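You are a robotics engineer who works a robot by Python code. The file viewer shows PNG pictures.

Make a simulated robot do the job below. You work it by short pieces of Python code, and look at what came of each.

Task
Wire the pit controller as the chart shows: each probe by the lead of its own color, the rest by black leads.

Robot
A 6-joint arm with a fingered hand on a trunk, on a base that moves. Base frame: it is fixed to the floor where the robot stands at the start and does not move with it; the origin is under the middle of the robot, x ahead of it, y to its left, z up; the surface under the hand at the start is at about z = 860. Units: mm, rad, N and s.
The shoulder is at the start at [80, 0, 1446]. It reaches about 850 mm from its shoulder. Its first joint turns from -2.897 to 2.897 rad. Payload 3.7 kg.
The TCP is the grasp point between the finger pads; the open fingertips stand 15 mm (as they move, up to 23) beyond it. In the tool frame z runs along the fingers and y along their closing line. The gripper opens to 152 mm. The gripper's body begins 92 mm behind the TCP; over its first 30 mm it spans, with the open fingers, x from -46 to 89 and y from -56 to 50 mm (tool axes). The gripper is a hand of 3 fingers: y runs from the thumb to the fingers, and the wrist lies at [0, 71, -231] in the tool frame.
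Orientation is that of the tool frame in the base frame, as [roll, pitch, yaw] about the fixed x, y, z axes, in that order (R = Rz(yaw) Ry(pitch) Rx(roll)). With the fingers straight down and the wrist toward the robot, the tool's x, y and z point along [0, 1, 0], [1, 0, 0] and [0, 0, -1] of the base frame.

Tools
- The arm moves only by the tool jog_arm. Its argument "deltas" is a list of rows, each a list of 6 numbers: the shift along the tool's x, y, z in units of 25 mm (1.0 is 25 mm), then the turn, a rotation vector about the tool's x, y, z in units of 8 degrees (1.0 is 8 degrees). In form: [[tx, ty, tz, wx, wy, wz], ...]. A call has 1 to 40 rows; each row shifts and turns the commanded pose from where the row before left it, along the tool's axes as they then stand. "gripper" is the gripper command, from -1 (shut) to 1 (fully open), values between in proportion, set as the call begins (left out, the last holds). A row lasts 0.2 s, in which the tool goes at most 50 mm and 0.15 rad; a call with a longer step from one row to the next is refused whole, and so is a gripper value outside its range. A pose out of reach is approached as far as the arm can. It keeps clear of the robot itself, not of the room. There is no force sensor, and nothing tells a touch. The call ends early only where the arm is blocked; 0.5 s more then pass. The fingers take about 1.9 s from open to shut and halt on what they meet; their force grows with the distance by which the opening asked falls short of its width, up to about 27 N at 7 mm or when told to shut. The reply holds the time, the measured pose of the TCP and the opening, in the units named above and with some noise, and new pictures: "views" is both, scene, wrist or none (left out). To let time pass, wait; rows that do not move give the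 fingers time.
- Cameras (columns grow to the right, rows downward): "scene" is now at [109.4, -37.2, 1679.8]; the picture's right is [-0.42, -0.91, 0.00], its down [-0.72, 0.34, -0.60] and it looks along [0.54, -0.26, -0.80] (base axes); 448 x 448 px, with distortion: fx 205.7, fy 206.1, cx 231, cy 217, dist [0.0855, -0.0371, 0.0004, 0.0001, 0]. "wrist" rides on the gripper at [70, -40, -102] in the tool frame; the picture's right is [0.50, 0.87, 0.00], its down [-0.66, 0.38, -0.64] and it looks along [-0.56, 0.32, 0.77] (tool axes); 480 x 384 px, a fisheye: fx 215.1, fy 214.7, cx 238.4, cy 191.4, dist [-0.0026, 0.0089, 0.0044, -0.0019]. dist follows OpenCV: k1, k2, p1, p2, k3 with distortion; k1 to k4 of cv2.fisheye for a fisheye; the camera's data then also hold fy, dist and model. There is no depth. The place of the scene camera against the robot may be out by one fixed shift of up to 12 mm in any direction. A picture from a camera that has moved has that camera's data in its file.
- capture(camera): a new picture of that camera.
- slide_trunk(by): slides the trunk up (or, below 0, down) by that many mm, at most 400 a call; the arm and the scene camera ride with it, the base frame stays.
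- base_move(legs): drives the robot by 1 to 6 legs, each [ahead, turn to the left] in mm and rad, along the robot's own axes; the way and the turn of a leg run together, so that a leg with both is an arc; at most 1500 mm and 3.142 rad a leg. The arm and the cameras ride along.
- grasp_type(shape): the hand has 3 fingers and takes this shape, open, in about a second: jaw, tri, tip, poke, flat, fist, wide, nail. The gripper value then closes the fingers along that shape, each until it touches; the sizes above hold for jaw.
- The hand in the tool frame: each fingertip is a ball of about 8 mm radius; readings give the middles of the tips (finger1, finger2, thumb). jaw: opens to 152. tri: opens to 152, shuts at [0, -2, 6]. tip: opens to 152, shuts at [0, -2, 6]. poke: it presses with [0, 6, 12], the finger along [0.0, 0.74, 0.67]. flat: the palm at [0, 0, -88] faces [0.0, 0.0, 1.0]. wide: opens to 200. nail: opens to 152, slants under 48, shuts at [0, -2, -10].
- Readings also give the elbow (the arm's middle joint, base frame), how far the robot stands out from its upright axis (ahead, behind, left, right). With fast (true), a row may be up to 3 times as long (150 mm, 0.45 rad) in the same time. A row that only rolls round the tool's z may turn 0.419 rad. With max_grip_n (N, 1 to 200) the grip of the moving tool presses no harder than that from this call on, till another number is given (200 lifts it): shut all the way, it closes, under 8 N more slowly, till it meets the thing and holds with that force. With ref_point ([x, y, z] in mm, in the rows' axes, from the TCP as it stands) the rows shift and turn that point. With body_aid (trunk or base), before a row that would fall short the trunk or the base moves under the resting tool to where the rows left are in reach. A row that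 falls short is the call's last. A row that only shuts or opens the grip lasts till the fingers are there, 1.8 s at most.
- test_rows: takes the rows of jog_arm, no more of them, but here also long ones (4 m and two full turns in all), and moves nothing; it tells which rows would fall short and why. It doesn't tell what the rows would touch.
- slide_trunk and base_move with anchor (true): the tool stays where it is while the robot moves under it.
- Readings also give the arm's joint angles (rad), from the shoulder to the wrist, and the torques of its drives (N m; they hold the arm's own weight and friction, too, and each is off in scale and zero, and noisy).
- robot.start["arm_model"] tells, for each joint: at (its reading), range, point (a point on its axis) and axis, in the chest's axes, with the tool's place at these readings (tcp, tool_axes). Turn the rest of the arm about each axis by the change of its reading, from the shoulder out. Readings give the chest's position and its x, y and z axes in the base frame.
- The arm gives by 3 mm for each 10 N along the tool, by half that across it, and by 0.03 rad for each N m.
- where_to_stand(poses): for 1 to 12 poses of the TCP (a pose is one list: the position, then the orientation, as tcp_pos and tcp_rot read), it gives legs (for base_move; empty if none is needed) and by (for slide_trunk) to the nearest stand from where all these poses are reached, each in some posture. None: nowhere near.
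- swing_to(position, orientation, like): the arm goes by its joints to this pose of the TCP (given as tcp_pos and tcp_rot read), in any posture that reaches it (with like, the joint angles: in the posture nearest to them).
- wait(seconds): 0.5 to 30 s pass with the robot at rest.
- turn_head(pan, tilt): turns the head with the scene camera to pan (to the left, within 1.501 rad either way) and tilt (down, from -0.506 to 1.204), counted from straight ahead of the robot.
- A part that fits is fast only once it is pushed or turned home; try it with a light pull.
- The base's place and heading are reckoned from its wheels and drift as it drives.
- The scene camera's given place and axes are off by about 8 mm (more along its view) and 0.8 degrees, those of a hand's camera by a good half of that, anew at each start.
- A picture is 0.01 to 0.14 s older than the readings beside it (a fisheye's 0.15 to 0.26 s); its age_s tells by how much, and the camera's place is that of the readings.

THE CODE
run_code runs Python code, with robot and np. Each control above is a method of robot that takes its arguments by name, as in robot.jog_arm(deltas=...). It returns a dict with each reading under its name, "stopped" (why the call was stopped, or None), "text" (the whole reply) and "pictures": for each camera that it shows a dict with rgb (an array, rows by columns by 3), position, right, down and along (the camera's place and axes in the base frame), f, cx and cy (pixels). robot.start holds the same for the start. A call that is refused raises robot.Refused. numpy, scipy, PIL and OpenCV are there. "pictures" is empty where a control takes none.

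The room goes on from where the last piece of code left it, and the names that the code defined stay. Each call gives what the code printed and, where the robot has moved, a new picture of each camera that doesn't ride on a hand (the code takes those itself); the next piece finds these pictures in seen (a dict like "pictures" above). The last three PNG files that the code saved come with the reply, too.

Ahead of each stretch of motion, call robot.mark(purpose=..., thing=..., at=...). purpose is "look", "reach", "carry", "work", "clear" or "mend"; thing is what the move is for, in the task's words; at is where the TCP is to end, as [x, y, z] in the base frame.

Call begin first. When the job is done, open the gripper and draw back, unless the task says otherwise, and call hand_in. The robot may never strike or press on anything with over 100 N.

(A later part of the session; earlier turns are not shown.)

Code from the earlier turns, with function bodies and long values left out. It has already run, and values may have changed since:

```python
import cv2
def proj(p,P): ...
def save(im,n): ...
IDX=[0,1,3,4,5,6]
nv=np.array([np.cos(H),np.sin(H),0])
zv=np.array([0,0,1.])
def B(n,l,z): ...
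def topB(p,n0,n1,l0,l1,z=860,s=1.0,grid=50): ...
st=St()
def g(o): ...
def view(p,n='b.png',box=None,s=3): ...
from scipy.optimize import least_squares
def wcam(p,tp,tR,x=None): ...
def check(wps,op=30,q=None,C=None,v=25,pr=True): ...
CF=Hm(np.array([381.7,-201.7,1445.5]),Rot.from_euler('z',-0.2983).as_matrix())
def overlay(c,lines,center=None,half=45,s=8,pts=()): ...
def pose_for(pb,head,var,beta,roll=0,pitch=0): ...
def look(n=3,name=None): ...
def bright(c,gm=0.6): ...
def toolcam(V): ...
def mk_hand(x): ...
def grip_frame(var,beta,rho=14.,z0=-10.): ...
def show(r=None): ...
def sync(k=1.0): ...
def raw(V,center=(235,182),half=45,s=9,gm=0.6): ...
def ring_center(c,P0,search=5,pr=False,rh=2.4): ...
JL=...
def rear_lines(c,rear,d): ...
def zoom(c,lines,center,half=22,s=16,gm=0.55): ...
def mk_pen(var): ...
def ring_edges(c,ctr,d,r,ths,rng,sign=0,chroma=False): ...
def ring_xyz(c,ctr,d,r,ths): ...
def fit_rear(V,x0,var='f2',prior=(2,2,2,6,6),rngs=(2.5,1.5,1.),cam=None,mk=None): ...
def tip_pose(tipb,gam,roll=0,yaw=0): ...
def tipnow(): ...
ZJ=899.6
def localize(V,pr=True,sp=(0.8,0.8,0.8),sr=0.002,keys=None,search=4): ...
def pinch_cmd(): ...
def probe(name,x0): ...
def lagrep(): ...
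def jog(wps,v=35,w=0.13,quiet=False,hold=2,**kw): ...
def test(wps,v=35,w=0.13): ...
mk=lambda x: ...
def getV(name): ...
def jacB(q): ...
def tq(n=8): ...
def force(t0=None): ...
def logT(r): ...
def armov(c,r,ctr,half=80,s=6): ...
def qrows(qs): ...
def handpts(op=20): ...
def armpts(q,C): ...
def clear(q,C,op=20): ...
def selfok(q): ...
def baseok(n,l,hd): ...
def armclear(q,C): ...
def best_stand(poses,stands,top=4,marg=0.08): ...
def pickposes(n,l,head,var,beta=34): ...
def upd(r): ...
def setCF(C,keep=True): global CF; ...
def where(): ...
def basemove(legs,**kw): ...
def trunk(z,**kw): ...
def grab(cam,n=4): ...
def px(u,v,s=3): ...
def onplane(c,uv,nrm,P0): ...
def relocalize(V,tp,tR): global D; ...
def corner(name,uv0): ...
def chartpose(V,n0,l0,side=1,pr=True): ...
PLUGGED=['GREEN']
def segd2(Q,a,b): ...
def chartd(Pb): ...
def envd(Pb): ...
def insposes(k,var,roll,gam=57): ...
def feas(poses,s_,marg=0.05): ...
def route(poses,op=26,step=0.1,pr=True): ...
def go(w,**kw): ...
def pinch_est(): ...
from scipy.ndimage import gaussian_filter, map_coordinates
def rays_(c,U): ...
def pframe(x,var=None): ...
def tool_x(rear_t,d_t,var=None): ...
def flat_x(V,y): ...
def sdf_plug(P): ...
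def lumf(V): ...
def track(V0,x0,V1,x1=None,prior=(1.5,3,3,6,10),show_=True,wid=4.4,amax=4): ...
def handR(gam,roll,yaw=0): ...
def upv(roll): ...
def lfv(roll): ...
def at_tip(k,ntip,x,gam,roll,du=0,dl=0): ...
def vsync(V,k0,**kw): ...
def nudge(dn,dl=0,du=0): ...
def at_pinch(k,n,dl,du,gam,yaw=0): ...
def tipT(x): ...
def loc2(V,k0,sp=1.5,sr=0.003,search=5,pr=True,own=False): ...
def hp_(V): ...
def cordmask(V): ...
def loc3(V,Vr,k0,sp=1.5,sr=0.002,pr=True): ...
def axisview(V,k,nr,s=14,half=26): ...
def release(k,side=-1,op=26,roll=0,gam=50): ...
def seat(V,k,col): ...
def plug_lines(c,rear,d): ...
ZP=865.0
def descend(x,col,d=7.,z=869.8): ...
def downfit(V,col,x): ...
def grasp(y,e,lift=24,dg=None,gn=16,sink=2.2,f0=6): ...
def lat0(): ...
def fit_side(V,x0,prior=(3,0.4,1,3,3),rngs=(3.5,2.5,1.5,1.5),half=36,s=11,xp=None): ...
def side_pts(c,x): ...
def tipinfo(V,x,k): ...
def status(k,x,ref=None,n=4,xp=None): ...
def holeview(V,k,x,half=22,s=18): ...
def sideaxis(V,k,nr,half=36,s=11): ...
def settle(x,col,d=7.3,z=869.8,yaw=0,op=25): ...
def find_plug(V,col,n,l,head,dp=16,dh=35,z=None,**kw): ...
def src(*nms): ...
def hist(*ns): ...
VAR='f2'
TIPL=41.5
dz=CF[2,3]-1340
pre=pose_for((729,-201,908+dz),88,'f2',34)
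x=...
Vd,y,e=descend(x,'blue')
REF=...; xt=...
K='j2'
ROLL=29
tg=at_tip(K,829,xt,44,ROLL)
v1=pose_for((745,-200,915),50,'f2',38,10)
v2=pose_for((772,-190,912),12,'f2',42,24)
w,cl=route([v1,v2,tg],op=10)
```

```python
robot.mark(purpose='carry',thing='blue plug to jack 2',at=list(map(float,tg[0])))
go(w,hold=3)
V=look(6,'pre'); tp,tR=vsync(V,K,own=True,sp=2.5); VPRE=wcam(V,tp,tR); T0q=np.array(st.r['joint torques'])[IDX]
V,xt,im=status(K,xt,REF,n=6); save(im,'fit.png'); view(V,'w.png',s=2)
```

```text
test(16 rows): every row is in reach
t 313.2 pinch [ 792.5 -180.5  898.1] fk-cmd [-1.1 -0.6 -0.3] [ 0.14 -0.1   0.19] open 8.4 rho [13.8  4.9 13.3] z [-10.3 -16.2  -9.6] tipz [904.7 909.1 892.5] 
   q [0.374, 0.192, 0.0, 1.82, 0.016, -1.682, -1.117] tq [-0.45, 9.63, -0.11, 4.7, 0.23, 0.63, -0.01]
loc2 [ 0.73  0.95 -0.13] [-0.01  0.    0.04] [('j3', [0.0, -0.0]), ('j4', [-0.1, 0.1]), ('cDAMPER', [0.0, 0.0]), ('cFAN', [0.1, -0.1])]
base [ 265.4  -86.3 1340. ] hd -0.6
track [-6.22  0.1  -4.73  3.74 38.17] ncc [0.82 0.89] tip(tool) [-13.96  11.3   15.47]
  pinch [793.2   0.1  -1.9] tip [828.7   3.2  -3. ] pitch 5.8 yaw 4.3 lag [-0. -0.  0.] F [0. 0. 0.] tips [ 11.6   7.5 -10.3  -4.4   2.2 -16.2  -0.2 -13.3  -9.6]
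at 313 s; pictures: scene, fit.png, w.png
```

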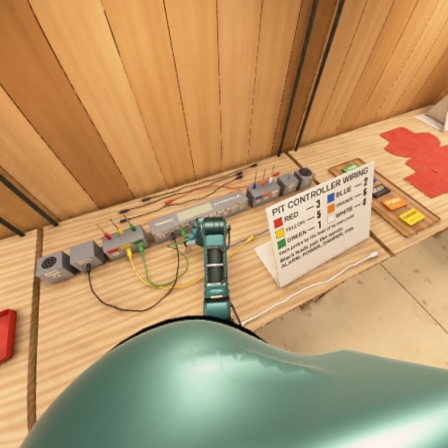

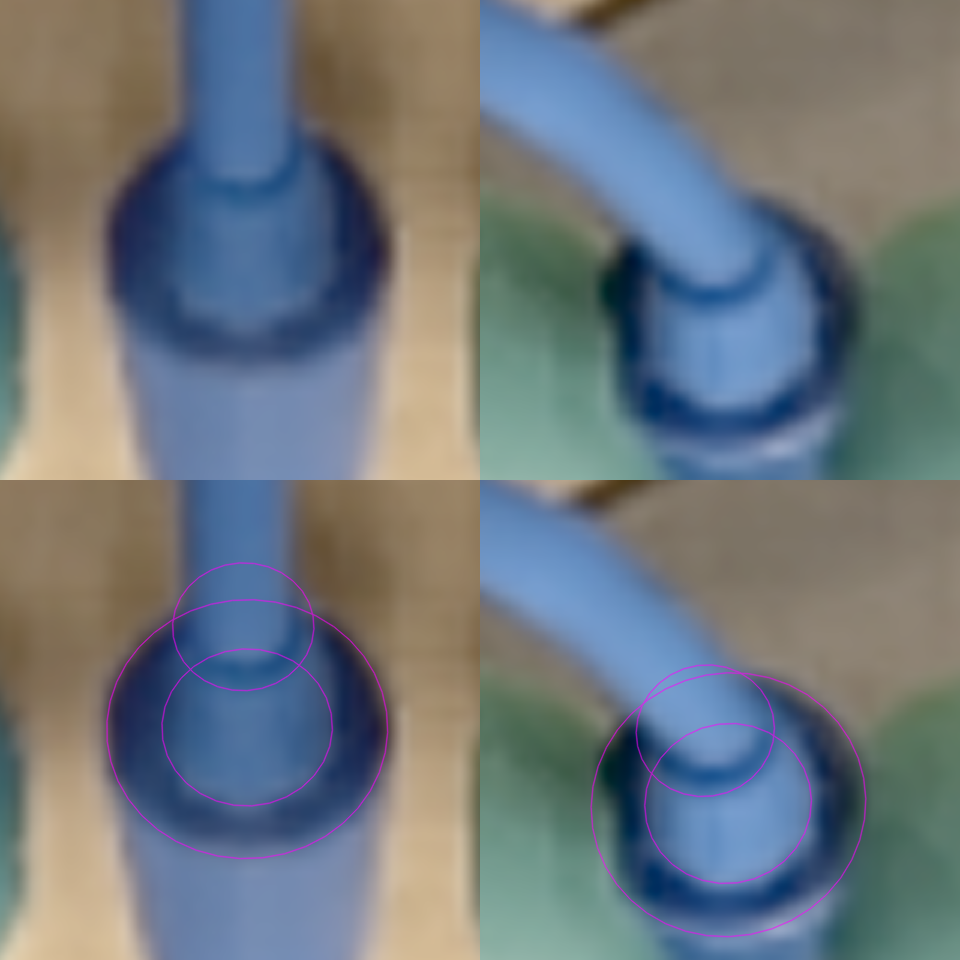

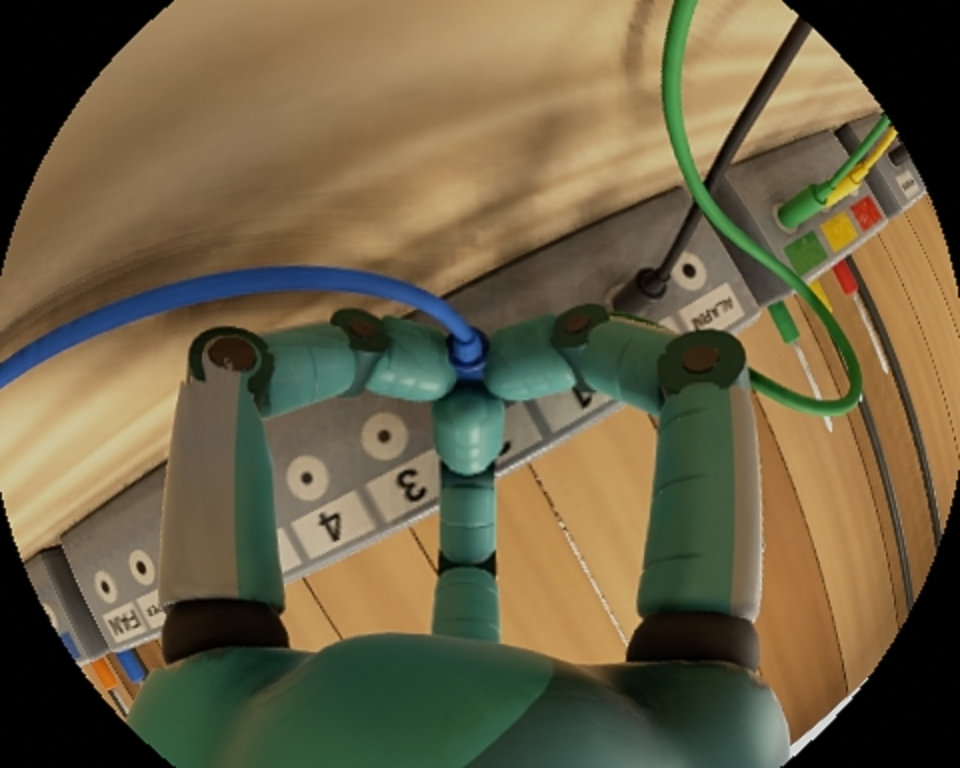

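```python
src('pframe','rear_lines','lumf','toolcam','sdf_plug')
def arcmeas(V,x,arcs=None):
    """radial positions (image points) of three arcs on the plug's rear: boot end (dark line), boot base, rim"""
    c=toolcam(V); L=lumf(V); r_,F=pframe(x); out=[]
    for (a,r,kind,am) in arcs or ((-10.5,2.55,'min',65),(0,3.7,'down',75),(0,6.1,'up',50)):
        ang=np.radians(np.linspace(-am,am,13)); Nn=np.outer(np.sin(ang),F[:,1])+np.outer(np.cos(ang),F[:,2]); P=r_+a*F[:,0]+r*Nn
        uv=proj(c,P); nr=proj(c,P+0.2*Nn)-uv; nr/=np.linalg.norm(nr,axis=1,keepdims=True); ss=np.arange(-2.6,2.61,0.1)
        f=lambda o:map_coordinates(L,[(uv[:,None]+(ss+o)[None,:,None]*nr[:,None])[...,1],(uv[:,None]+(ss+o)[None,:,None]*nr[:,None])[...,0]],order=3)
        sc={'min':lambda:(f(1.1)+f(-1.1))/2-f(0),'down':lambda:f(-0.6)-f(0.6),'up':lambda:f(0.6)-f(-0.6)}[kind]()
        j=sc.argmax(1); ok=(j>0)&(j<len(ss)-1); out.append(dict(a=a,r=r,ang=ang,E=uv+ss[j][:,None]*nr,nr=nr,w=np.clip(sc.max(1),0,None)*ok,off=ss[j]))
    return out
def arcfit(V,x0,ref,prior=(1,2,2,6,10),xp=None,pr=True):
    m0=arcmeas(*ref); cal=[np.polyval(np.polyfit(m['ang'],m['off'],[0,0,0][i],w=np.sqrt(m['w'])+1e-6),m['ang']) for i,m in enumerate(m0)]
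    if pr: print('ref off',[ (m['off'].round(1).tolist()) for m in m0])
    c=toolcam(V); x=np.array(x0,float); xp=x.copy() if xp is None else np.array(xp,float)
    for it in range(3):
        ms=arcmeas(V,x)
        def f(y):
            r_,F=pframe(y); o=[]
            for m,cl_ in zip(ms,cal):
                P=r_+m['a']*F[:,0]+m['r']*(np.outer(np.sin(m['ang']),F[:,1])+np.outer(np.cos(m['ang']),F[:,2]))
                e=(((m['E']-proj(c,P))*m['nr']).sum(1)-cl_)/0.2; o.append(np.sign(e)*np.sqrt(np.log1p(e**2))*np.sqrt(m['w']/max(m['w'].max(),1e-6)))
            return np.r_[np.concatenate(o),(y-xp)/np.array(prior)]
        s_=least_squares(f,x); x=s_.x
    sd=np.sqrt(np.diag(np.linalg.inv(s_.jac.T@s_.jac))); print('arcfit',x.round(2),'sd',sd.round(2))
    ims=[]
    for VV,xx,mm in((ref[0],ref[1],m0),(V,x,ms)):
        cc=toolcam(VV); r_,F=pframe(xx); u=proj(cc,r_); ov=overlay(bright(cc,0.6),rear_lines(cc,r_,F[:,0])[:3],center=u,half=16,s=20); x0_,y0_=int(u[0]-16),int(u[1]-16)
        for m in mm:
            for e in m['E'][m['w']>0]: cv2.circle(ov,(int((e[0]-x0_)*20+9.5),int((e[1]-y0_)*20+9.5)),2,(0,255,255),-1)
        ims.append(ov)
    return x,np.hstack(ims)
print(REF[1])
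x_,im=arcfit(V,[-6.3,0.1,-4.8,0.5,38],REF); save(im,'a.png')
xh,im=arcfit(getV('held'),[-6.45,0,-5.06,-0.3,33.6],REF,pr=False); save(im,'b.png')
```

```text
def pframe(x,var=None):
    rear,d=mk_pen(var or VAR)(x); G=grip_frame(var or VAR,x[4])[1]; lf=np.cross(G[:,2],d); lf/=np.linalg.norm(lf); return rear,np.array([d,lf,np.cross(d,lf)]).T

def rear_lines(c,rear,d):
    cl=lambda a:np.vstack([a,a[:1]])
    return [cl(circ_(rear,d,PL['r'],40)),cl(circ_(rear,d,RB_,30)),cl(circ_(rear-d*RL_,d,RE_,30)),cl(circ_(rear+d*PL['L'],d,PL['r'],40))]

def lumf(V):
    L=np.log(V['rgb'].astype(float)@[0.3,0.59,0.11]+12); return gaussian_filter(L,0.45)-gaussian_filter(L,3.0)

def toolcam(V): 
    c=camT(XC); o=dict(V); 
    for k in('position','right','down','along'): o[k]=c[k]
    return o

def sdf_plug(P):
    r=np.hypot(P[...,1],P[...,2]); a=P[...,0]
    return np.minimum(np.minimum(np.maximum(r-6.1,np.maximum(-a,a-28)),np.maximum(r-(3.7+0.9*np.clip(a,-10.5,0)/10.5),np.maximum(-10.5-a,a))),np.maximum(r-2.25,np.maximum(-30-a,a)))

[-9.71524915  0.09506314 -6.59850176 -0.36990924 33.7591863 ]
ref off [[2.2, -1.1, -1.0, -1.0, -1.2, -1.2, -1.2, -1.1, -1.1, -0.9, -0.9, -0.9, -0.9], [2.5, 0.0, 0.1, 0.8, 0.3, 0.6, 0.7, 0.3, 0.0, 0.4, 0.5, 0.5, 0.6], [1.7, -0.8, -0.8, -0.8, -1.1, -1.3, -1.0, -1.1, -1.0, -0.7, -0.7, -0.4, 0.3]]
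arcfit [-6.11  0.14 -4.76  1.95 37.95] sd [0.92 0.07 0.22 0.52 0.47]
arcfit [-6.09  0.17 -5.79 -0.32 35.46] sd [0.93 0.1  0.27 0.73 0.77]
at 313 s; pictures: a.png, b.png
```

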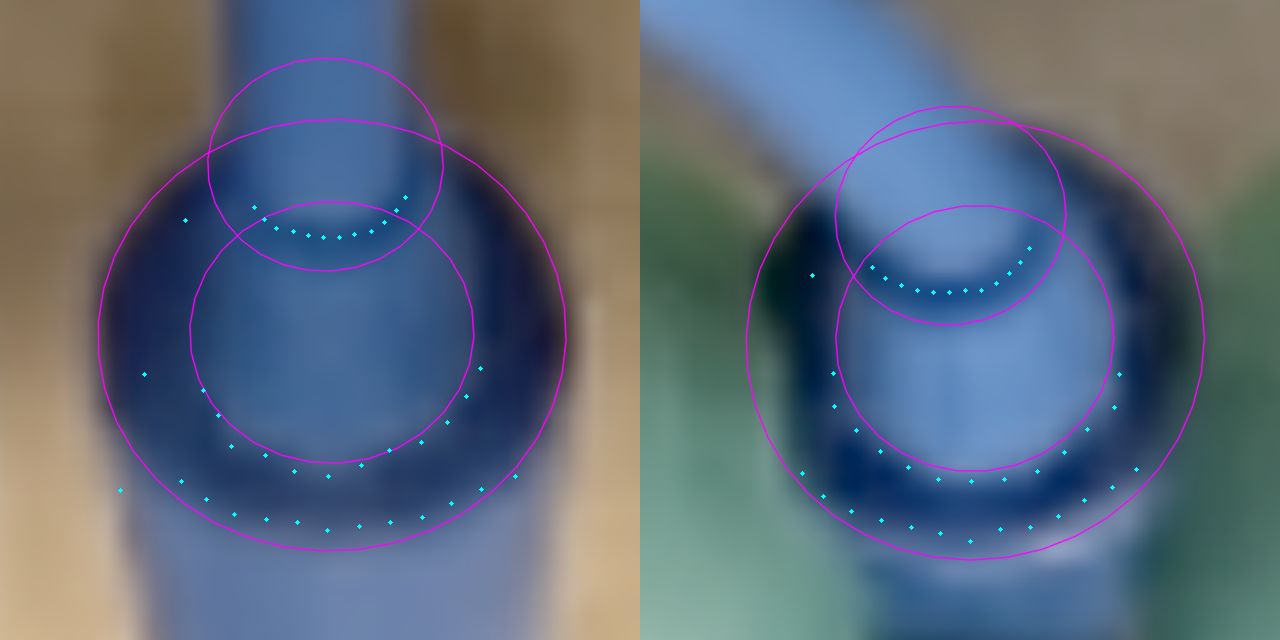

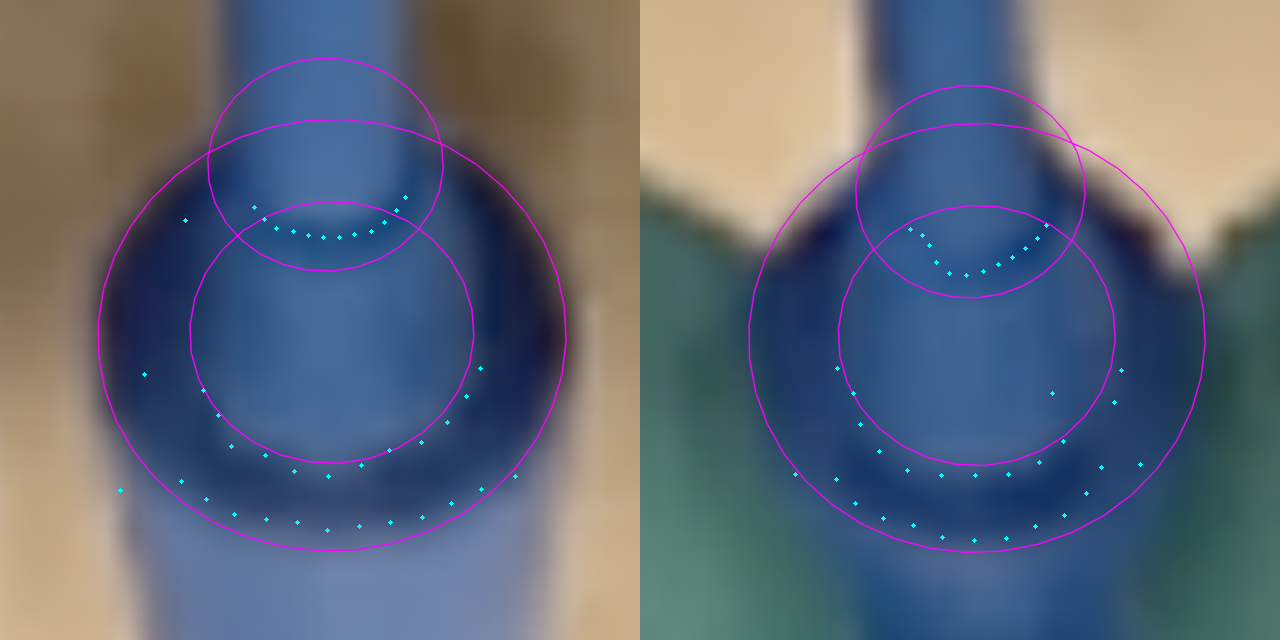

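```python
def stat2(k,x,n=5,show_=True):
    V=look(n,'ins'); tp,tR=loc3(V,VPRE,k,pr=False); V['loc']=(tp,tR); x,im=arcfit(V,x,REF,pr=False)
    r_,d_=mk_pen(VAR)(x); J=B(0,JL[k],ZJ); U=np.array([nv,lfv(ROLL),upv(ROLL)]); dB=U@(tR@d_); st.tip=U@(tp+tR@(r_+TIPL*d_)-J); st.rear=U@(tp+tR@r_-J); st.pin=U@(tp+tR@grip_frame(VAR,0)[0]-J); st.lag=U@(tp-st.cp)
    print('  pinch',st.pin.round(1),'rear',st.rear.round(1),'tip',st.tip.round(1),'pitch %.1f yaw %.1f'%(np.degrees(np.arcsin(dB[2])),np.degrees(np.arcsin(dB[1]))),'lag',st.lag.round(1),'F',force(),'tips',st.tips.ravel())
    return V,x,im
xt=np.array([-6.15,0.14,-4.76,1.6,38.0]); tipinfo(V,xt,K)
robot.mark(purpose='work',thing='push blue plug into jack 2',at=list(map(float,nudge(24))))
jog([(nudge(6,-1.7,2.9),st.cR,4),(nudge(14.5,-1.7,2.9),st.cR,2.2)],hold=3,quiet=True)
V,xt,im=stat2(K,xt); save(np.hstack([im[:,640:],cv2.resize(axisview(V,K,802),(640,640))]),'a.png')
```

```text
tip [828.86   1.73  -2.94] sight [ 0.99 -0.   -0.11] dir [2.1 6. ]
arcfit [-5.84 -0.25 -6.44 -6.26 43.49] sd [0.95 0.08 0.17 0.8  1.02]
  pinch [806.6  -2.5   0. ] rear [800.8  -2.8  -6.5] tip [842.1  -6.8  -6.3] pitch 0.3 yaw -5.6 lag [-1.2 -0.9 -1.1] F [ 4.2 -0.1  0.6] tips [ 11.6   7.2  -9.   -3.6   2.1 -15.    0.5 -12.6  -8.9]
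at 315 s; pictures: scene, a.png
```

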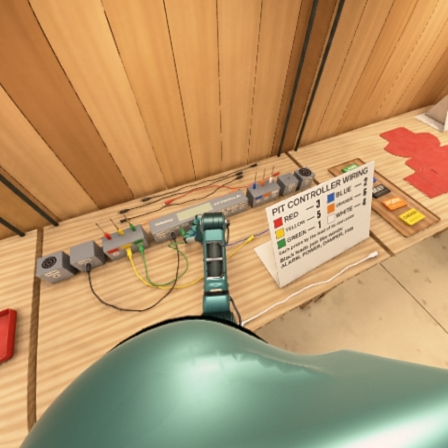

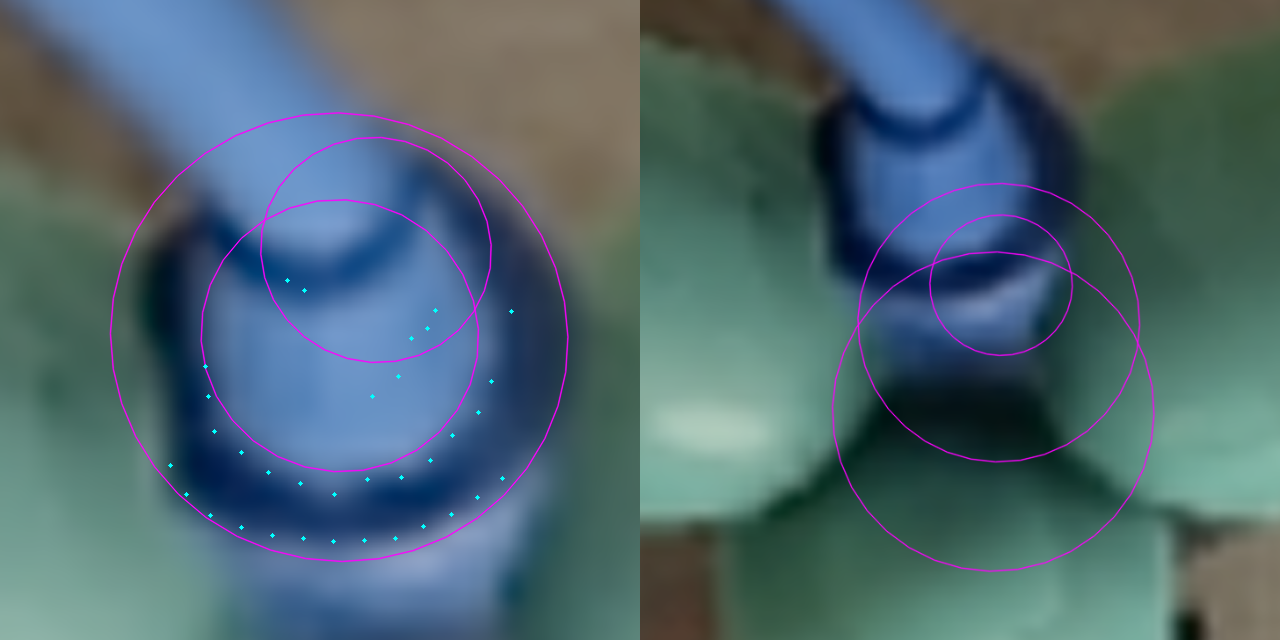

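```python
def arcfit(V,x0,ref,prior=(1,2,2,6,10),xp=None,pr=False,show_=True):
    m0=arcmeas(*ref); cal=[]
    for m in m0:
        k=(m['w']>0)&(np.abs(m['off']-np.median(m['off']))<0.8); cal.append(np.average(m['off'][k],weights=m['w'][k]))
    c=toolcam(V); L=lumf(V); x=np.array(x0,float); xp=x.copy() if xp is None else np.array(xp,float)
    def pts(y,m,dr=0): r_,F=pframe(y); return r_+m['a']*F[:,0]+(m['r']+dr)*(np.outer(np.sin(m['ang']),F[:,1])+np.outer(np.cos(m['ang']),F[:,2]))
    # coarse: shift each arc over the picture
    sh=np.stack(np.meshgrid(np.arange(-6,6.1,.5),np.arange(-7,7.1,.5)),-1).reshape(-1,2); S=[]; UV=[]
    for m,cl_,kind in zip(m0,cal,('min','down','up')):
        uv=proj(c,pts(x,m)); nr=proj(c,pts(x,m,0.2))-uv; nr/=np.linalg.norm(nr,axis=1,keepdims=True); UV.append(uv)
        f=lambda o:map_coordinates(L,np.moveaxis((uv+(cl_+o)*nr)[None]+sh[:,None],-1,0)[::-1],order=1).mean(1)
        S.append({'min':lambda:np.minimum(f(1.3),f(-1.3))-f(0),'down':lambda:f(-0.7)-f(0.7),'up':lambda:f(0.7)-f(-0.7)}[kind]())
    s1=sh[(S[1]+S[2]).argmax()]; s0=sh[np.where(np.abs(sh-s1).max(1)<=3.5,S[0],-9).argmax()]
    x=least_squares(lambda y:np.r_[(proj(c,pts(y,m0[0]))-UV[0]).mean(0)-s0,(proj(c,pts(y,m0[1]))-UV[1]).mean(0)-s1,y[0]-x[0]],x).x
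    for it in range(2):
        ms=arcmeas(V,x)
        def f(y):
            o=[]
            for m,cl_ in zip(ms,cal):
                e=(((m['E']-proj(c,pts(y,m)))*m['nr']).sum(1)-cl_)/0.2; o.append(np.sign(e)*np.sqrt(np.log1p(e**2))*np.sqrt(m['w']/max(m['w'].max(),1e-6)))
            return np.r_[np.concatenate(o),(y-xp)/np.array(prior)]
        s_=least_squares(f,x); x=s_.x
    sd=np.sqrt(np.diag(np.linalg.inv(s_.jac.T@s_.jac))); print('arcfit',x.round(2),'sd',sd.round(2))
    ims=[]
    for VV,xx,mm in((ref[0],ref[1],m0),(V,x,ms)):
        cc=toolcam(VV); r_,F=pframe(xx); u=proj(cc,r_); ov=overlay(bright(cc,0.6),rear_lines(cc,r_,F[:,0])[:3],center=u,half=16,s=20); x0_,y0_=int(u[0]-16),int(u[1]-16)
        for m in mm:
            for e in m['E'][m['w']>0]: cv2.circle(ov,(int((e[0]-x0_)*20+9.5),int((e[1]-y0_)*20+9.5)),2,(0,255,255),-1)
        ims.append(ov)
    return x,np.hstack(ims)
xt=np.array([-6.15,0.14,-4.76,1.6,38.0])
V,xt,im=stat2(K,xt,n=8); save(np.hstack([im[:,640:],cv2.resize(axisview(V,K,802),(640,640))]),'a.png')
Vp=getV('pre'); save(np.hstack([raw(Vp,center=(235,182),half=24,s=16),raw(V,center=(235,182),half=24,s=16)]),'b.png')
```

```text
arcfit [-6.25 -0.23 -5.33  2.98 35.11] sd [0.93 0.07 0.26 0.5  0.52]
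  pinch [806.6  -2.5   0. ] rear [801.2  -2.8  -6.2] tip [842.1  -0.2   0. ] pitch 8.7 yaw 3.6 lag [-1.2 -0.9 -1.1] F [ 4.2 -0.1  0.6] tips [ 11.6   7.2  -9.   -3.6   2.1 -15.    0.5 -12.6  -8.9]
at 315 s; pictures: a.png, b.png
```

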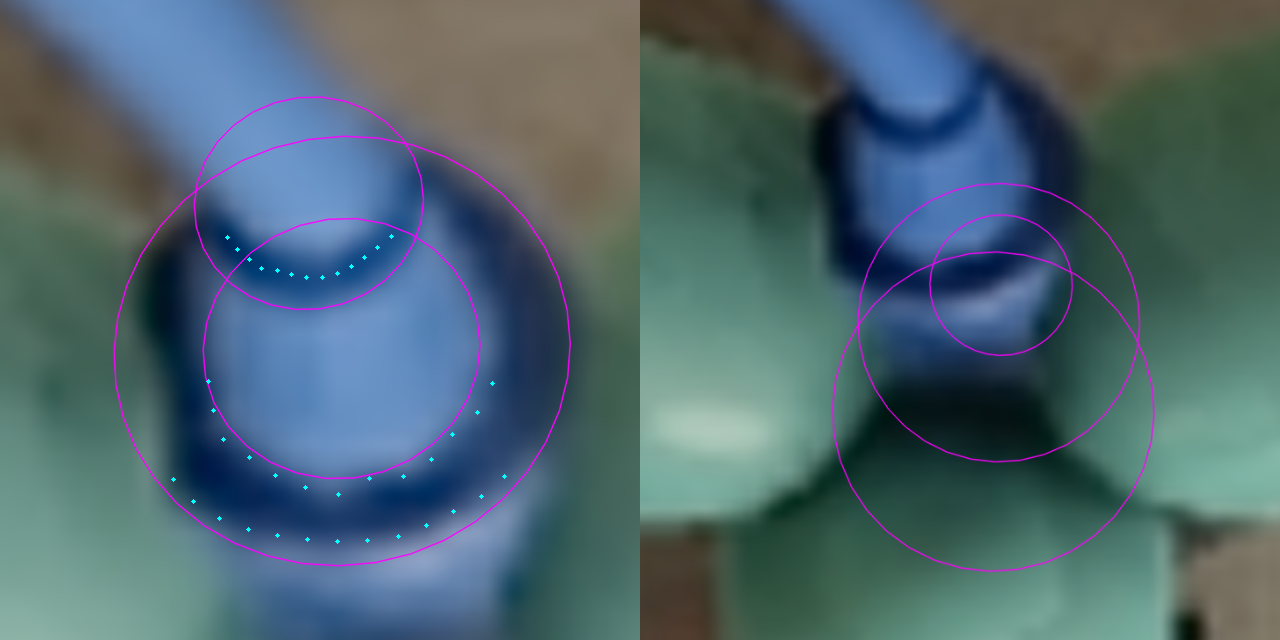

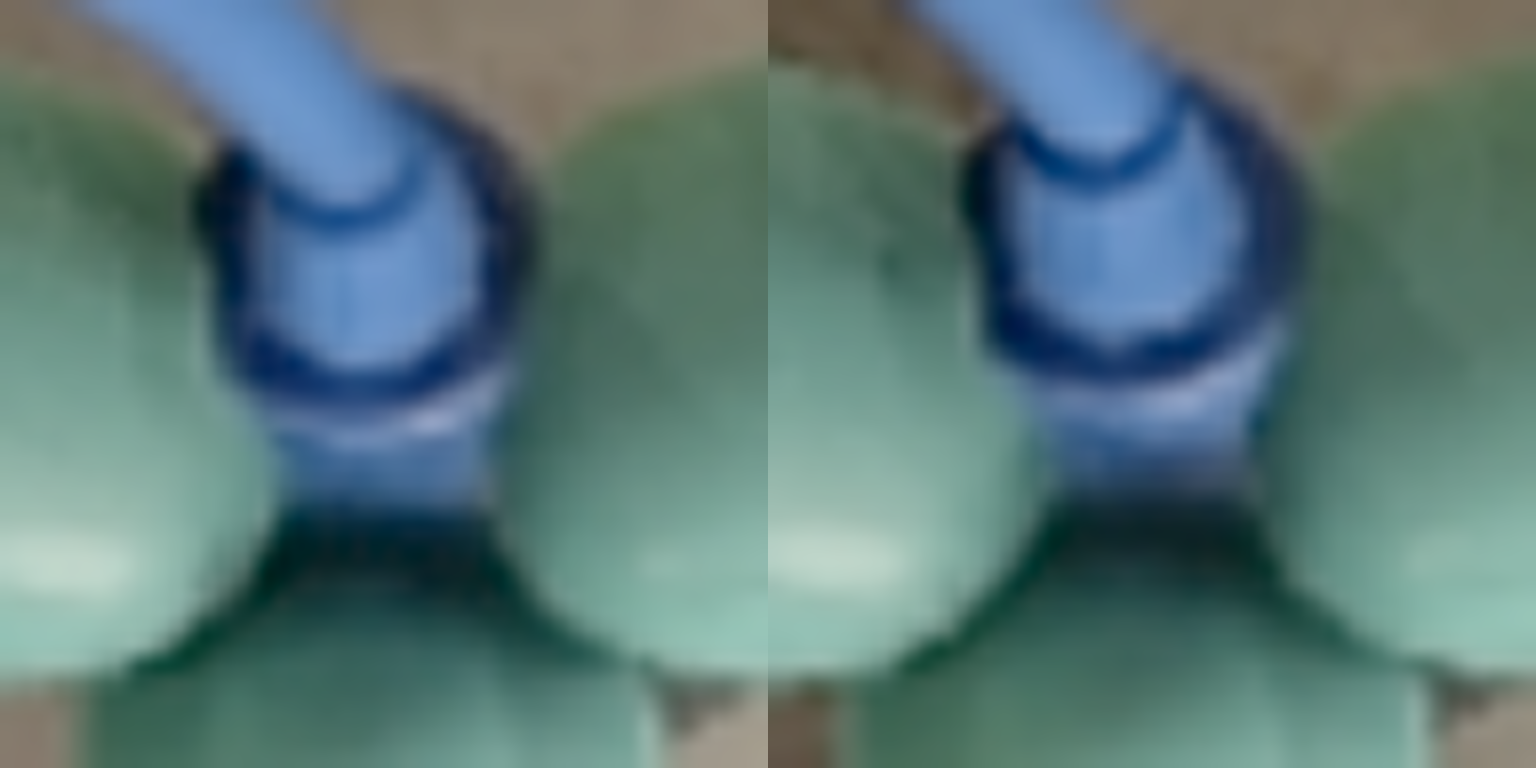

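```python
jog([at_pinch(K,808.5,0.3,5.0,49,1.0)+(1.6,),at_pinch(K,813,0.4,6.0,55,0.5)+(1.6,)],hold=2,quiet=True)
V,x_,im=stat2(K,np.array([-6,0,-5.8,0.5,52])); save(np.hstack([im[:,640:],cv2.resize(axisview(V,K,805),(640,640))]),'a.png')
```

```text
arcfit [-5.81  0.02 -5.66  0.13 54.17] sd [0.95 0.07 0.1  0.65 0.4 ]
  pinch [810.1  -0.5   3.4] rear [804.3  -0.5  -2.3] tip [845.8  -0.7  -2. ] pitch 0.5 yaw -0.3 lag [-2.9 -0.9 -2.7] F [1.5 0.1 4.1] tips [ 11.6   7.2  -9.   -1.7   0.7 -14.4   0.5 -12.6  -8.9]
at 317 s; pictures: scene, a.png
```

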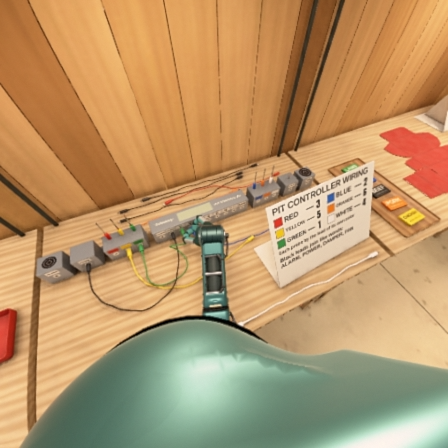

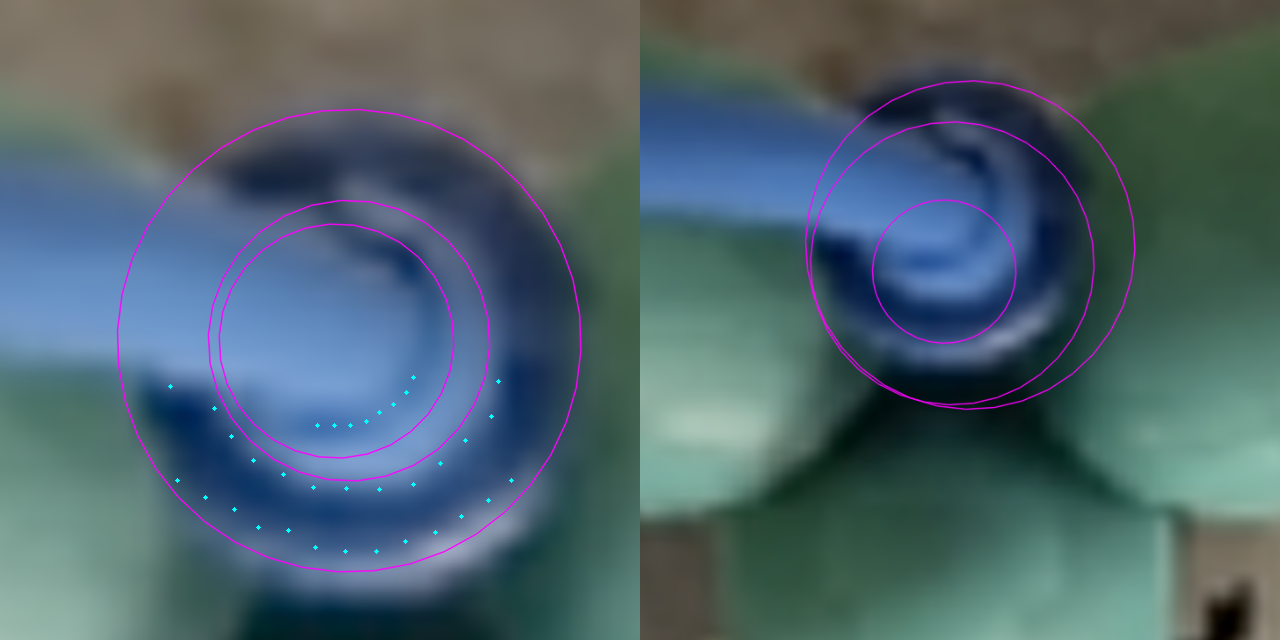

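```python
jog([at_pinch(K,814.5,0.9,7.6,58,0.3)+(1.6,)],hold=0,quiet=True)
jog([at_pinch(K,822,0.9,7.2,58,0.3)+(2.5,)],hold=2,quiet=True,max_grip_n=24)
V,x_,im=stat2(K,np.array([-6,0,-5.8,0.2,57])); save(np.hstack([im[:,640:],cv2.resize(axisview(V,K,811),(640,640))]),'a.png')
```

```text
arcfit [-5.92 -0.3  -6.21  0.47 53.42] sd [0.93 0.06 0.09 0.68 0.4 ]
  pinch [817.1  -0.2   4.5] rear [811.6  -0.4  -2.2] tip [853.   -0.4   0.9] pitch 4.2 yaw 0.0 lag [-4.9 -1.1 -2.8] F [6.2 0.7 2.4] tips [ 11.8   6.1 -10.5   2.8  -2.  -20.6   0.2 -12.4  -7.6]
at 320 s; pictures: scene, a.png
```

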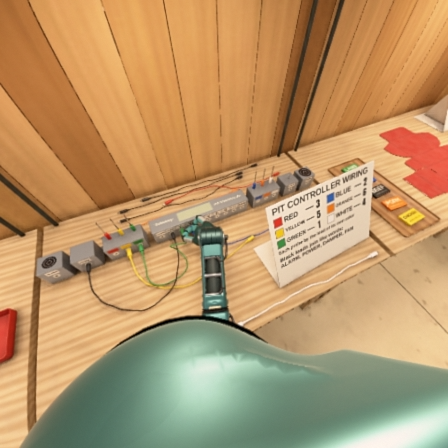

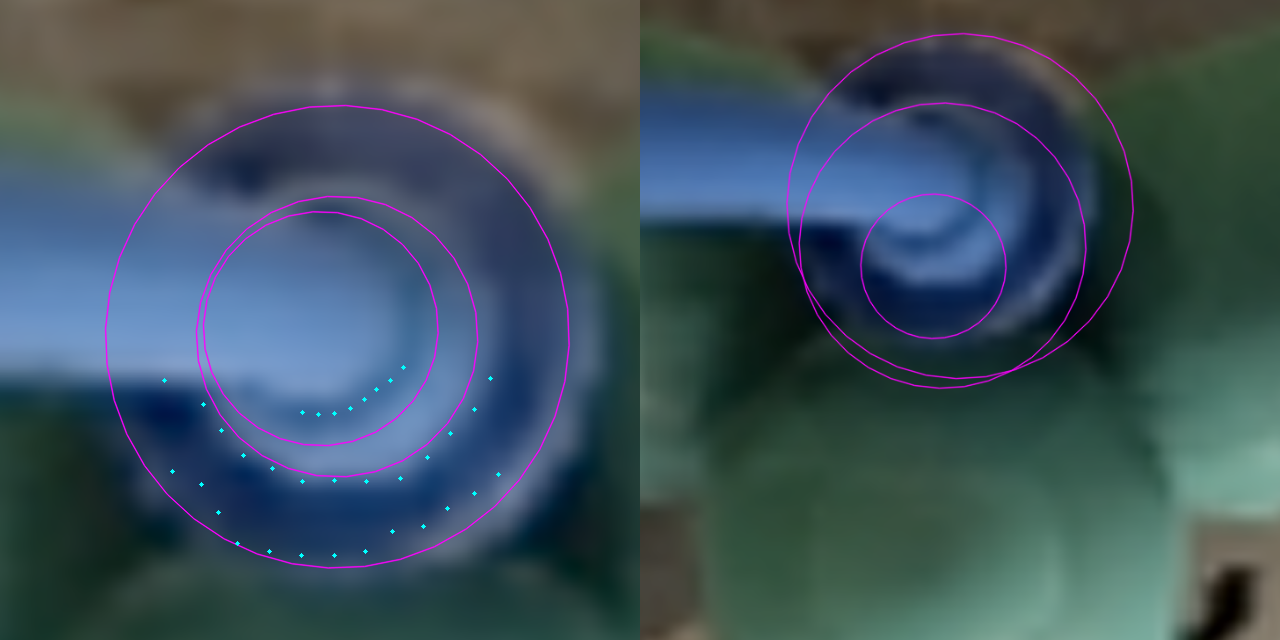

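```python
def shove(k,n1=815.0,gam=55,dl=0.,du=0.3,n0=799.,op=21):
    """open, slide back behind the plug's shoulder, close round the boot and push"""
    lag=st.lag.copy(); n_=st.pin[0]; du0=st.pin[2]
    robot.mark(purpose='work',thing='push the plug home in jack %s'%k.lstrip('cj'),at=list(map(float,at_pinch(k,806,dl,du,gam)[0])))
    if np.abs(lag).max()>2: jog([(nudge(*(lag-[0.3,0,0])),st.cR,8)],hold=0,quiet=True)
    w=[(st.cp,st.cR),at_pinch(k,n_-3,dl,du0*0.7,gam)+(4,),at_pinch(k,n0,dl,du,gam)+(6,)]
    check(w,op=op); jog(w,hold=1,gripper=g(op),quiet=True)
    V=look(4,'shove0'); V['loc']=loc3(V,VPRE,k,pr=False); U=np.array([nv,lfv(ROLL),upv(ROLL)]); J=B(0,JL[k],ZJ)
    pin=U@(V['loc'][0]+V['loc'][1]@grip_frame(VAR,0)[0]-J); print('open: pinch',pin.round(1)); return V,pin
Vs,pin=shove(K); save(axisview(Vs,K,806,s=12,half=32),'a.png'); view(Vs,'w.png',s=2)
```

```text
ik err 0.0001 margins [2.49 1.24 0.69 2.83 0.53 2.  ] maxstep 0.06 qend [ 0.37  0.09  0.    1.87  0.03 -1.48 -1.  ] {'table': 1, 'wall': 262, 'boxes': -2, 'probes': 161, 'chart': 119, 'plugs': 2}
open: pinch [800.3  -0.    0.4]
at 323 s; pictures: scene, a.png, w.png
```

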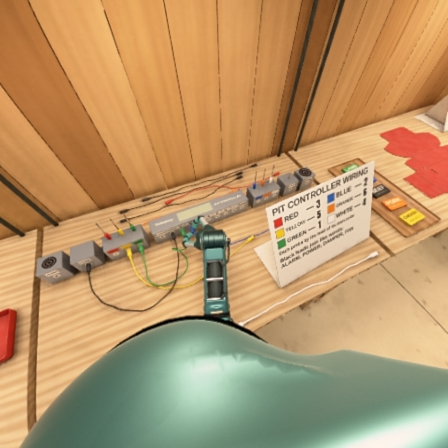

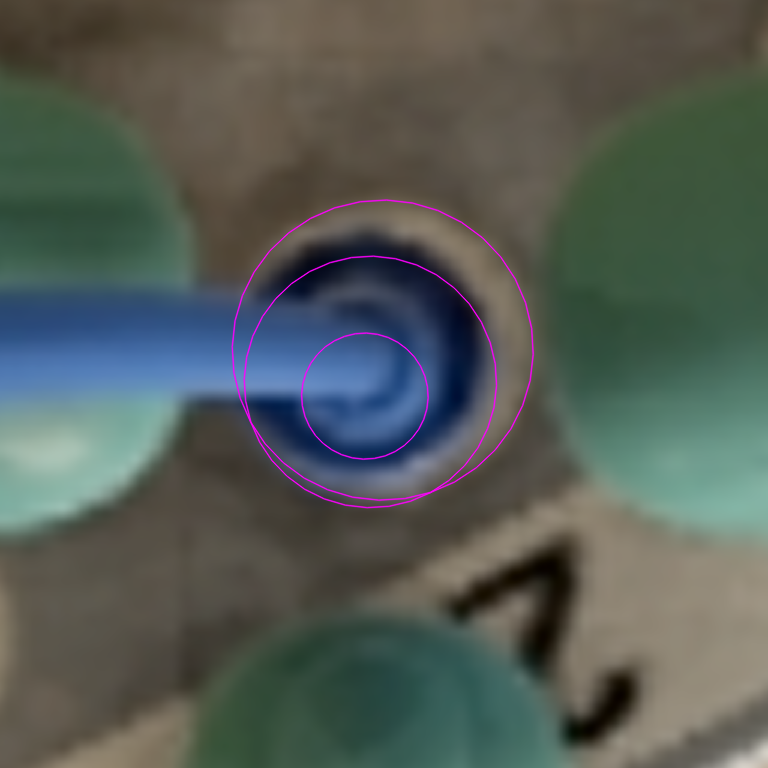

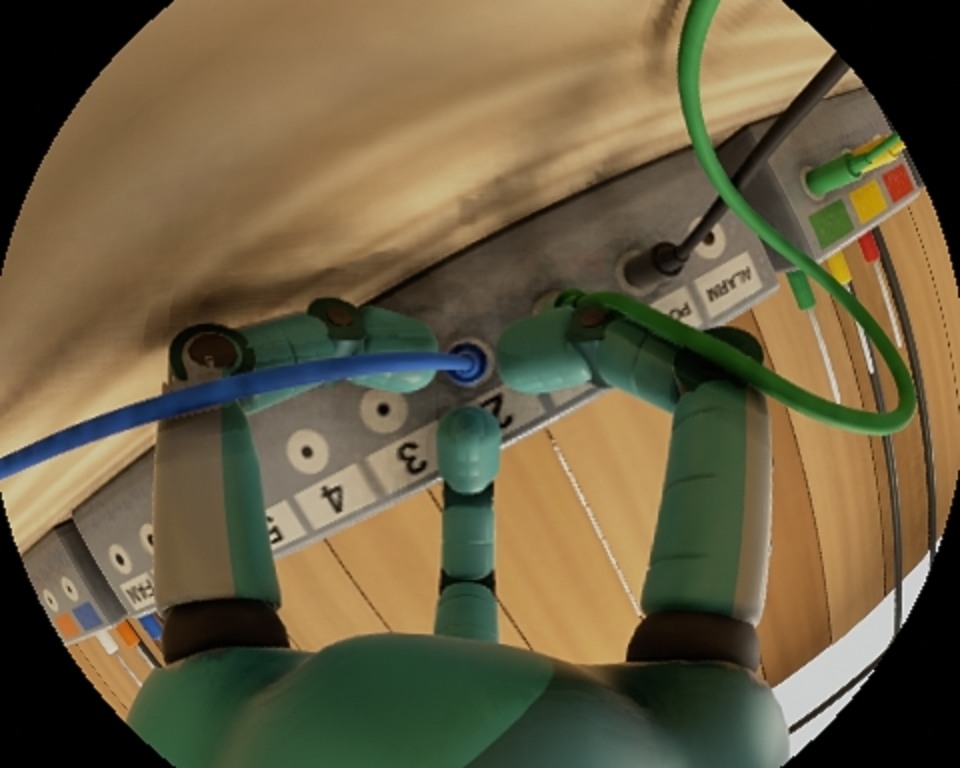

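```python
def pstat(k,n=3):
    V=look(n,'ins'); tp,tR=V['loc']=loc3(V,VPRE,k,pr=False); U=np.array([nv,lfv(ROLL),upv(ROLL)]); J=B(0,JL[k],ZJ)
    st.pin=U@(tp+tR@grip_frame(VAR,0)[0]-J); st.lag=U@(tp-st.cp); print('  pinch',st.pin.round(1),'lag',st.lag.round(1),'F',force(),'tips',st.tips.ravel()); return V
jog([(nudge(0.5,-0.2,-0.6),st.cR),(nudge(1,-0.2,-0.6),st.cR),(nudge(15,-0.2,-0.4),st.cR,3)],hold=2,gripper=g(10),quiet=True)
V=pstat(K); save(axisview(V,K,811,s=12,half=32),'a.png')
```

```text
pinch [810.9  -1.1   0.2] lag [-3.1 -0.9  0.4] F [3.  2.5 0.4] tips [ 12.2   8.   -9.3 -10.2   6.3 -10.6  -0.1 -14.1  -9.6]
at 325 s; pictures: scene, a.png
```

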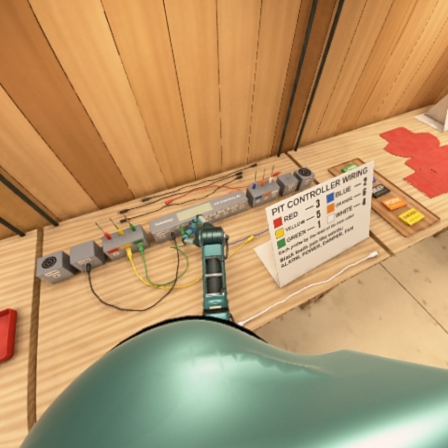

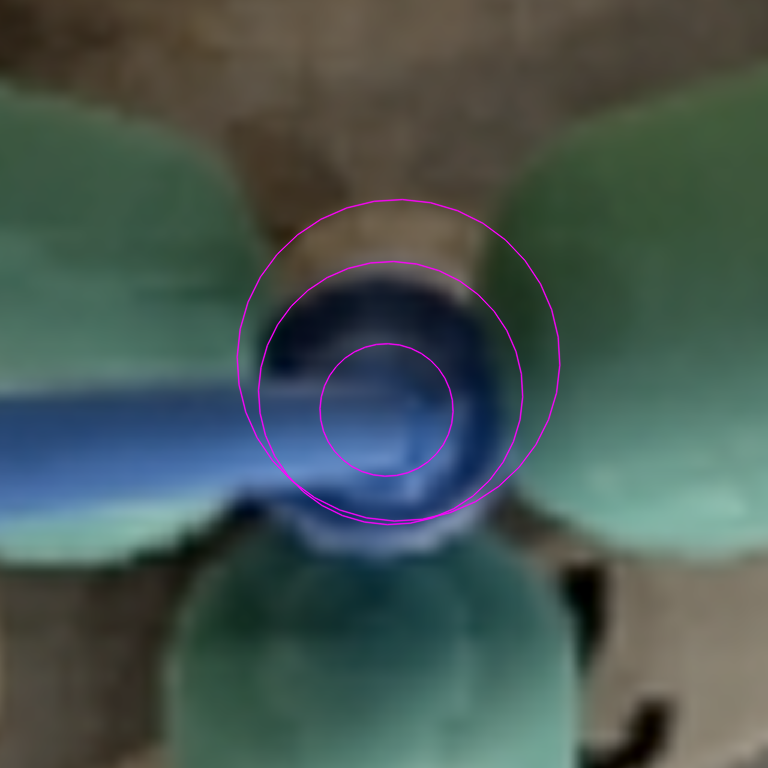

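```python
jog([(nudge(-3),st.cR,4),(nudge(-9),st.cR,6),(nudge(-15.2,0.3,0),st.cR,6)],hold=1,gripper=g(18),quiet=True)
jog([],hold=2,gripper=g(3.5),max_grip_n=26,quiet=True); V=pstat(K); im0=axisview(V,K,806,s=12,half=32)
jog([(nudge(15.5),st.cR,3.2)],hold=2,quiet=True)
V=pstat(K); save(np.hstack([im0,axisview(V,K,811,s=12,half=32)]),'a.png')
```

```text
pinch [799.2  -0.3  -0.3] lag [ 0.4 -0.3 -0.2] F [-6.1  1.1  2.3] tips [ 12.    6.5  -9.2 -10.1   5.9 -10.2  -0.1 -11.8  -8.2]
  pinch [802.3  -0.5  -0.9] lag [-12.   -0.7  -0.9] F [19.8  0.1 -2.9] tips [ 11.1   7.  -10.2  -8.    5.2 -13.8  -0.2 -12.  -10.5]
at 330 s; pictures: scene, a.png
```

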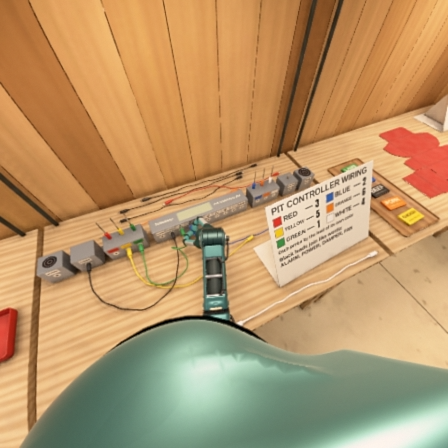

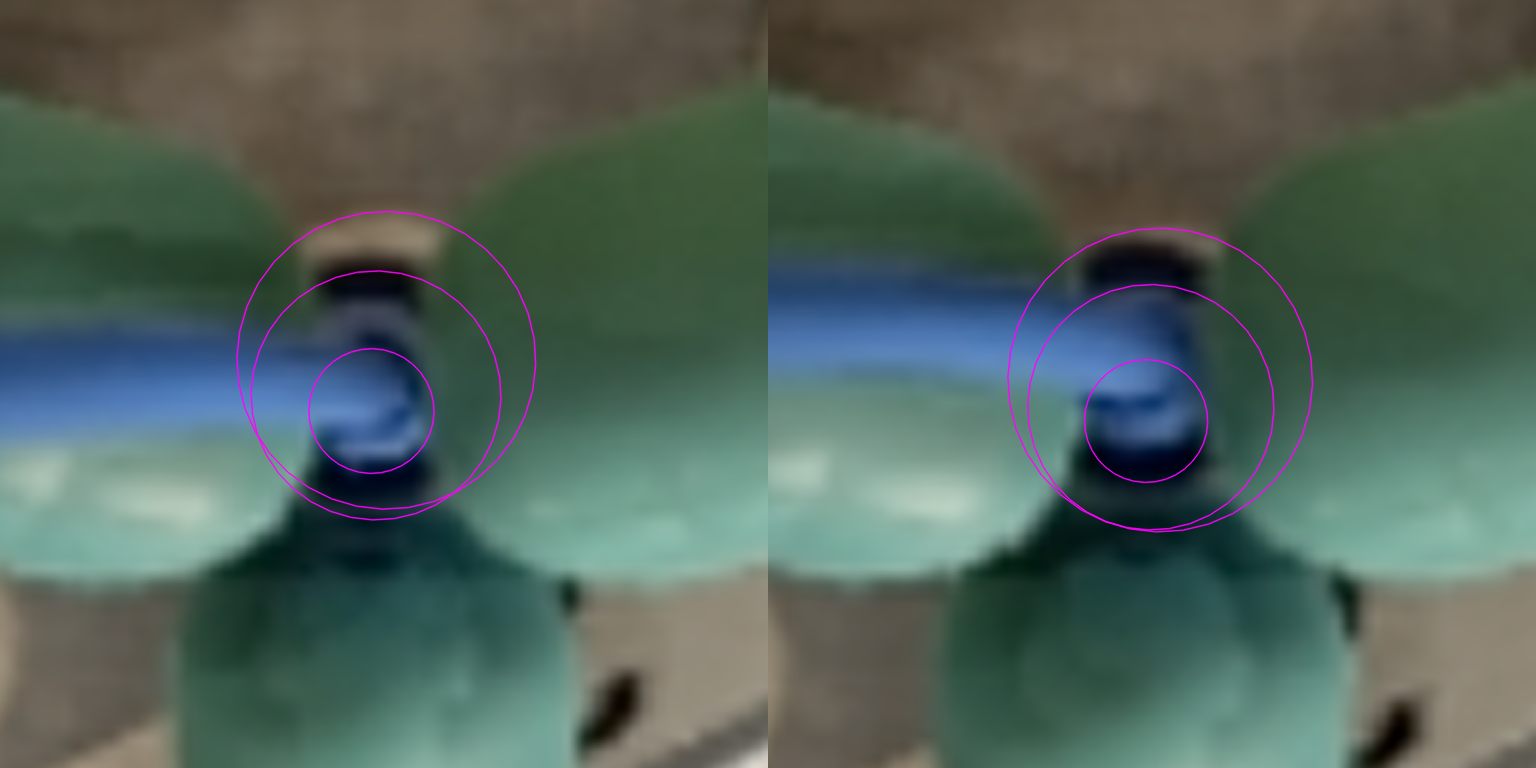

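```python
jog([(nudge(-2.5,0.3,2.2),st.cR,2),(nudge(-0.5,0.5,3.4),st.cR,2)],hold=2,quiet=True)
V=pstat(K); save(axisview(V,K,811,s=12,half=32),'a.png')
```

```text
pinch [803.9  -0.1   1. ] lag [-9.9 -0.8 -2.4] F [12.5 -0.2  3.6] tips [ 11.1   7.  -10.2  -8.5   4.3 -12.2   0.3 -12.7  -9.2]
at 331 s; pictures: scene, a.png
```

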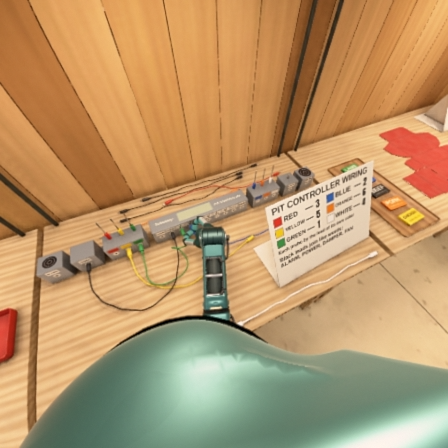

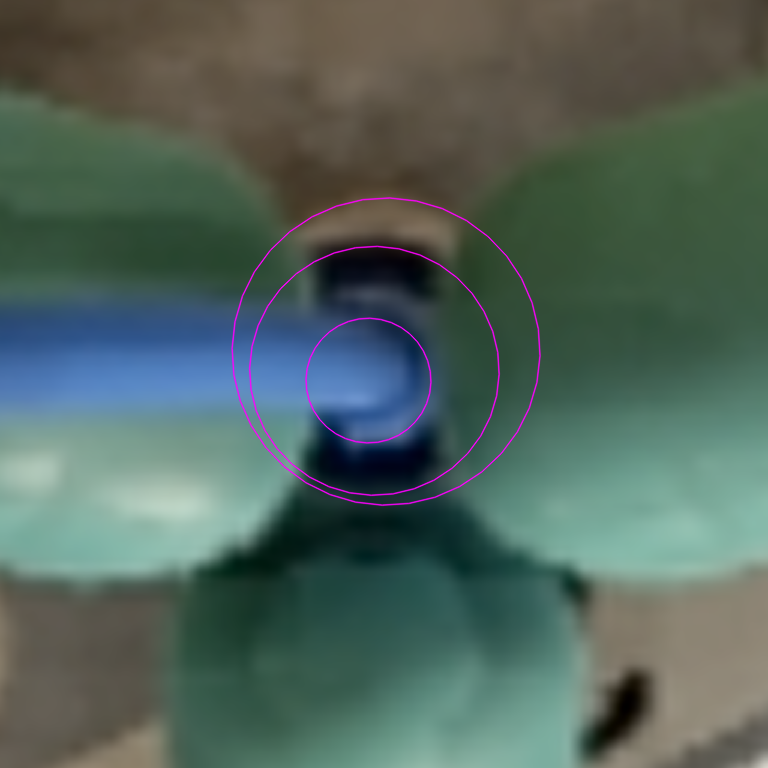

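```python
V=release(K,roll=5,gam=45); PLUGGED.append(K); save(seat(V,K,'blue'),'z.png'); view(V,'w.png',s=2)
S=grab('scene',8); save(topB(S,560,1120,-800,300,z=865,s=1.5),'t.png')
```

```text
test(10 rows): every row is in reach
t 335.1 pinch [ 790.5 -218.3  948.5] fk-cmd [0.5 0.2 0.5] [-0.1   0.24 -0.27] open 25.3 rho [22.1 21.9 20.8] z [ -9.6  -9.  -10.4] tipz [947.2 968.1 945. ] 
   q [0.321, 0.199, 0.0, 2.007, -0.283, -1.646, -1.396] tq [-0.12, 9.4, -0.49, 4.33, -0.01, 0.85, 0.07]
loc2 [-0.66 -0.76 -0.62] [-0.    0.01  0.02] [('j3', [0.0, -0.0]), ('j4', [-0.0, 0.0]), ('j5', [-0.0, -0.0]), ('j6', [-0.0, -0.0]), ('cDAMPER', [-0.0, 0.0]), ('cFAN', [0.1, 0.0])]
seat j2 rear [ 811.  -181.2  900.9] sd [0.6 0.5 0.5] med 0.13
at 335 s; pictures: scene, z.png, w.png, t.png
```

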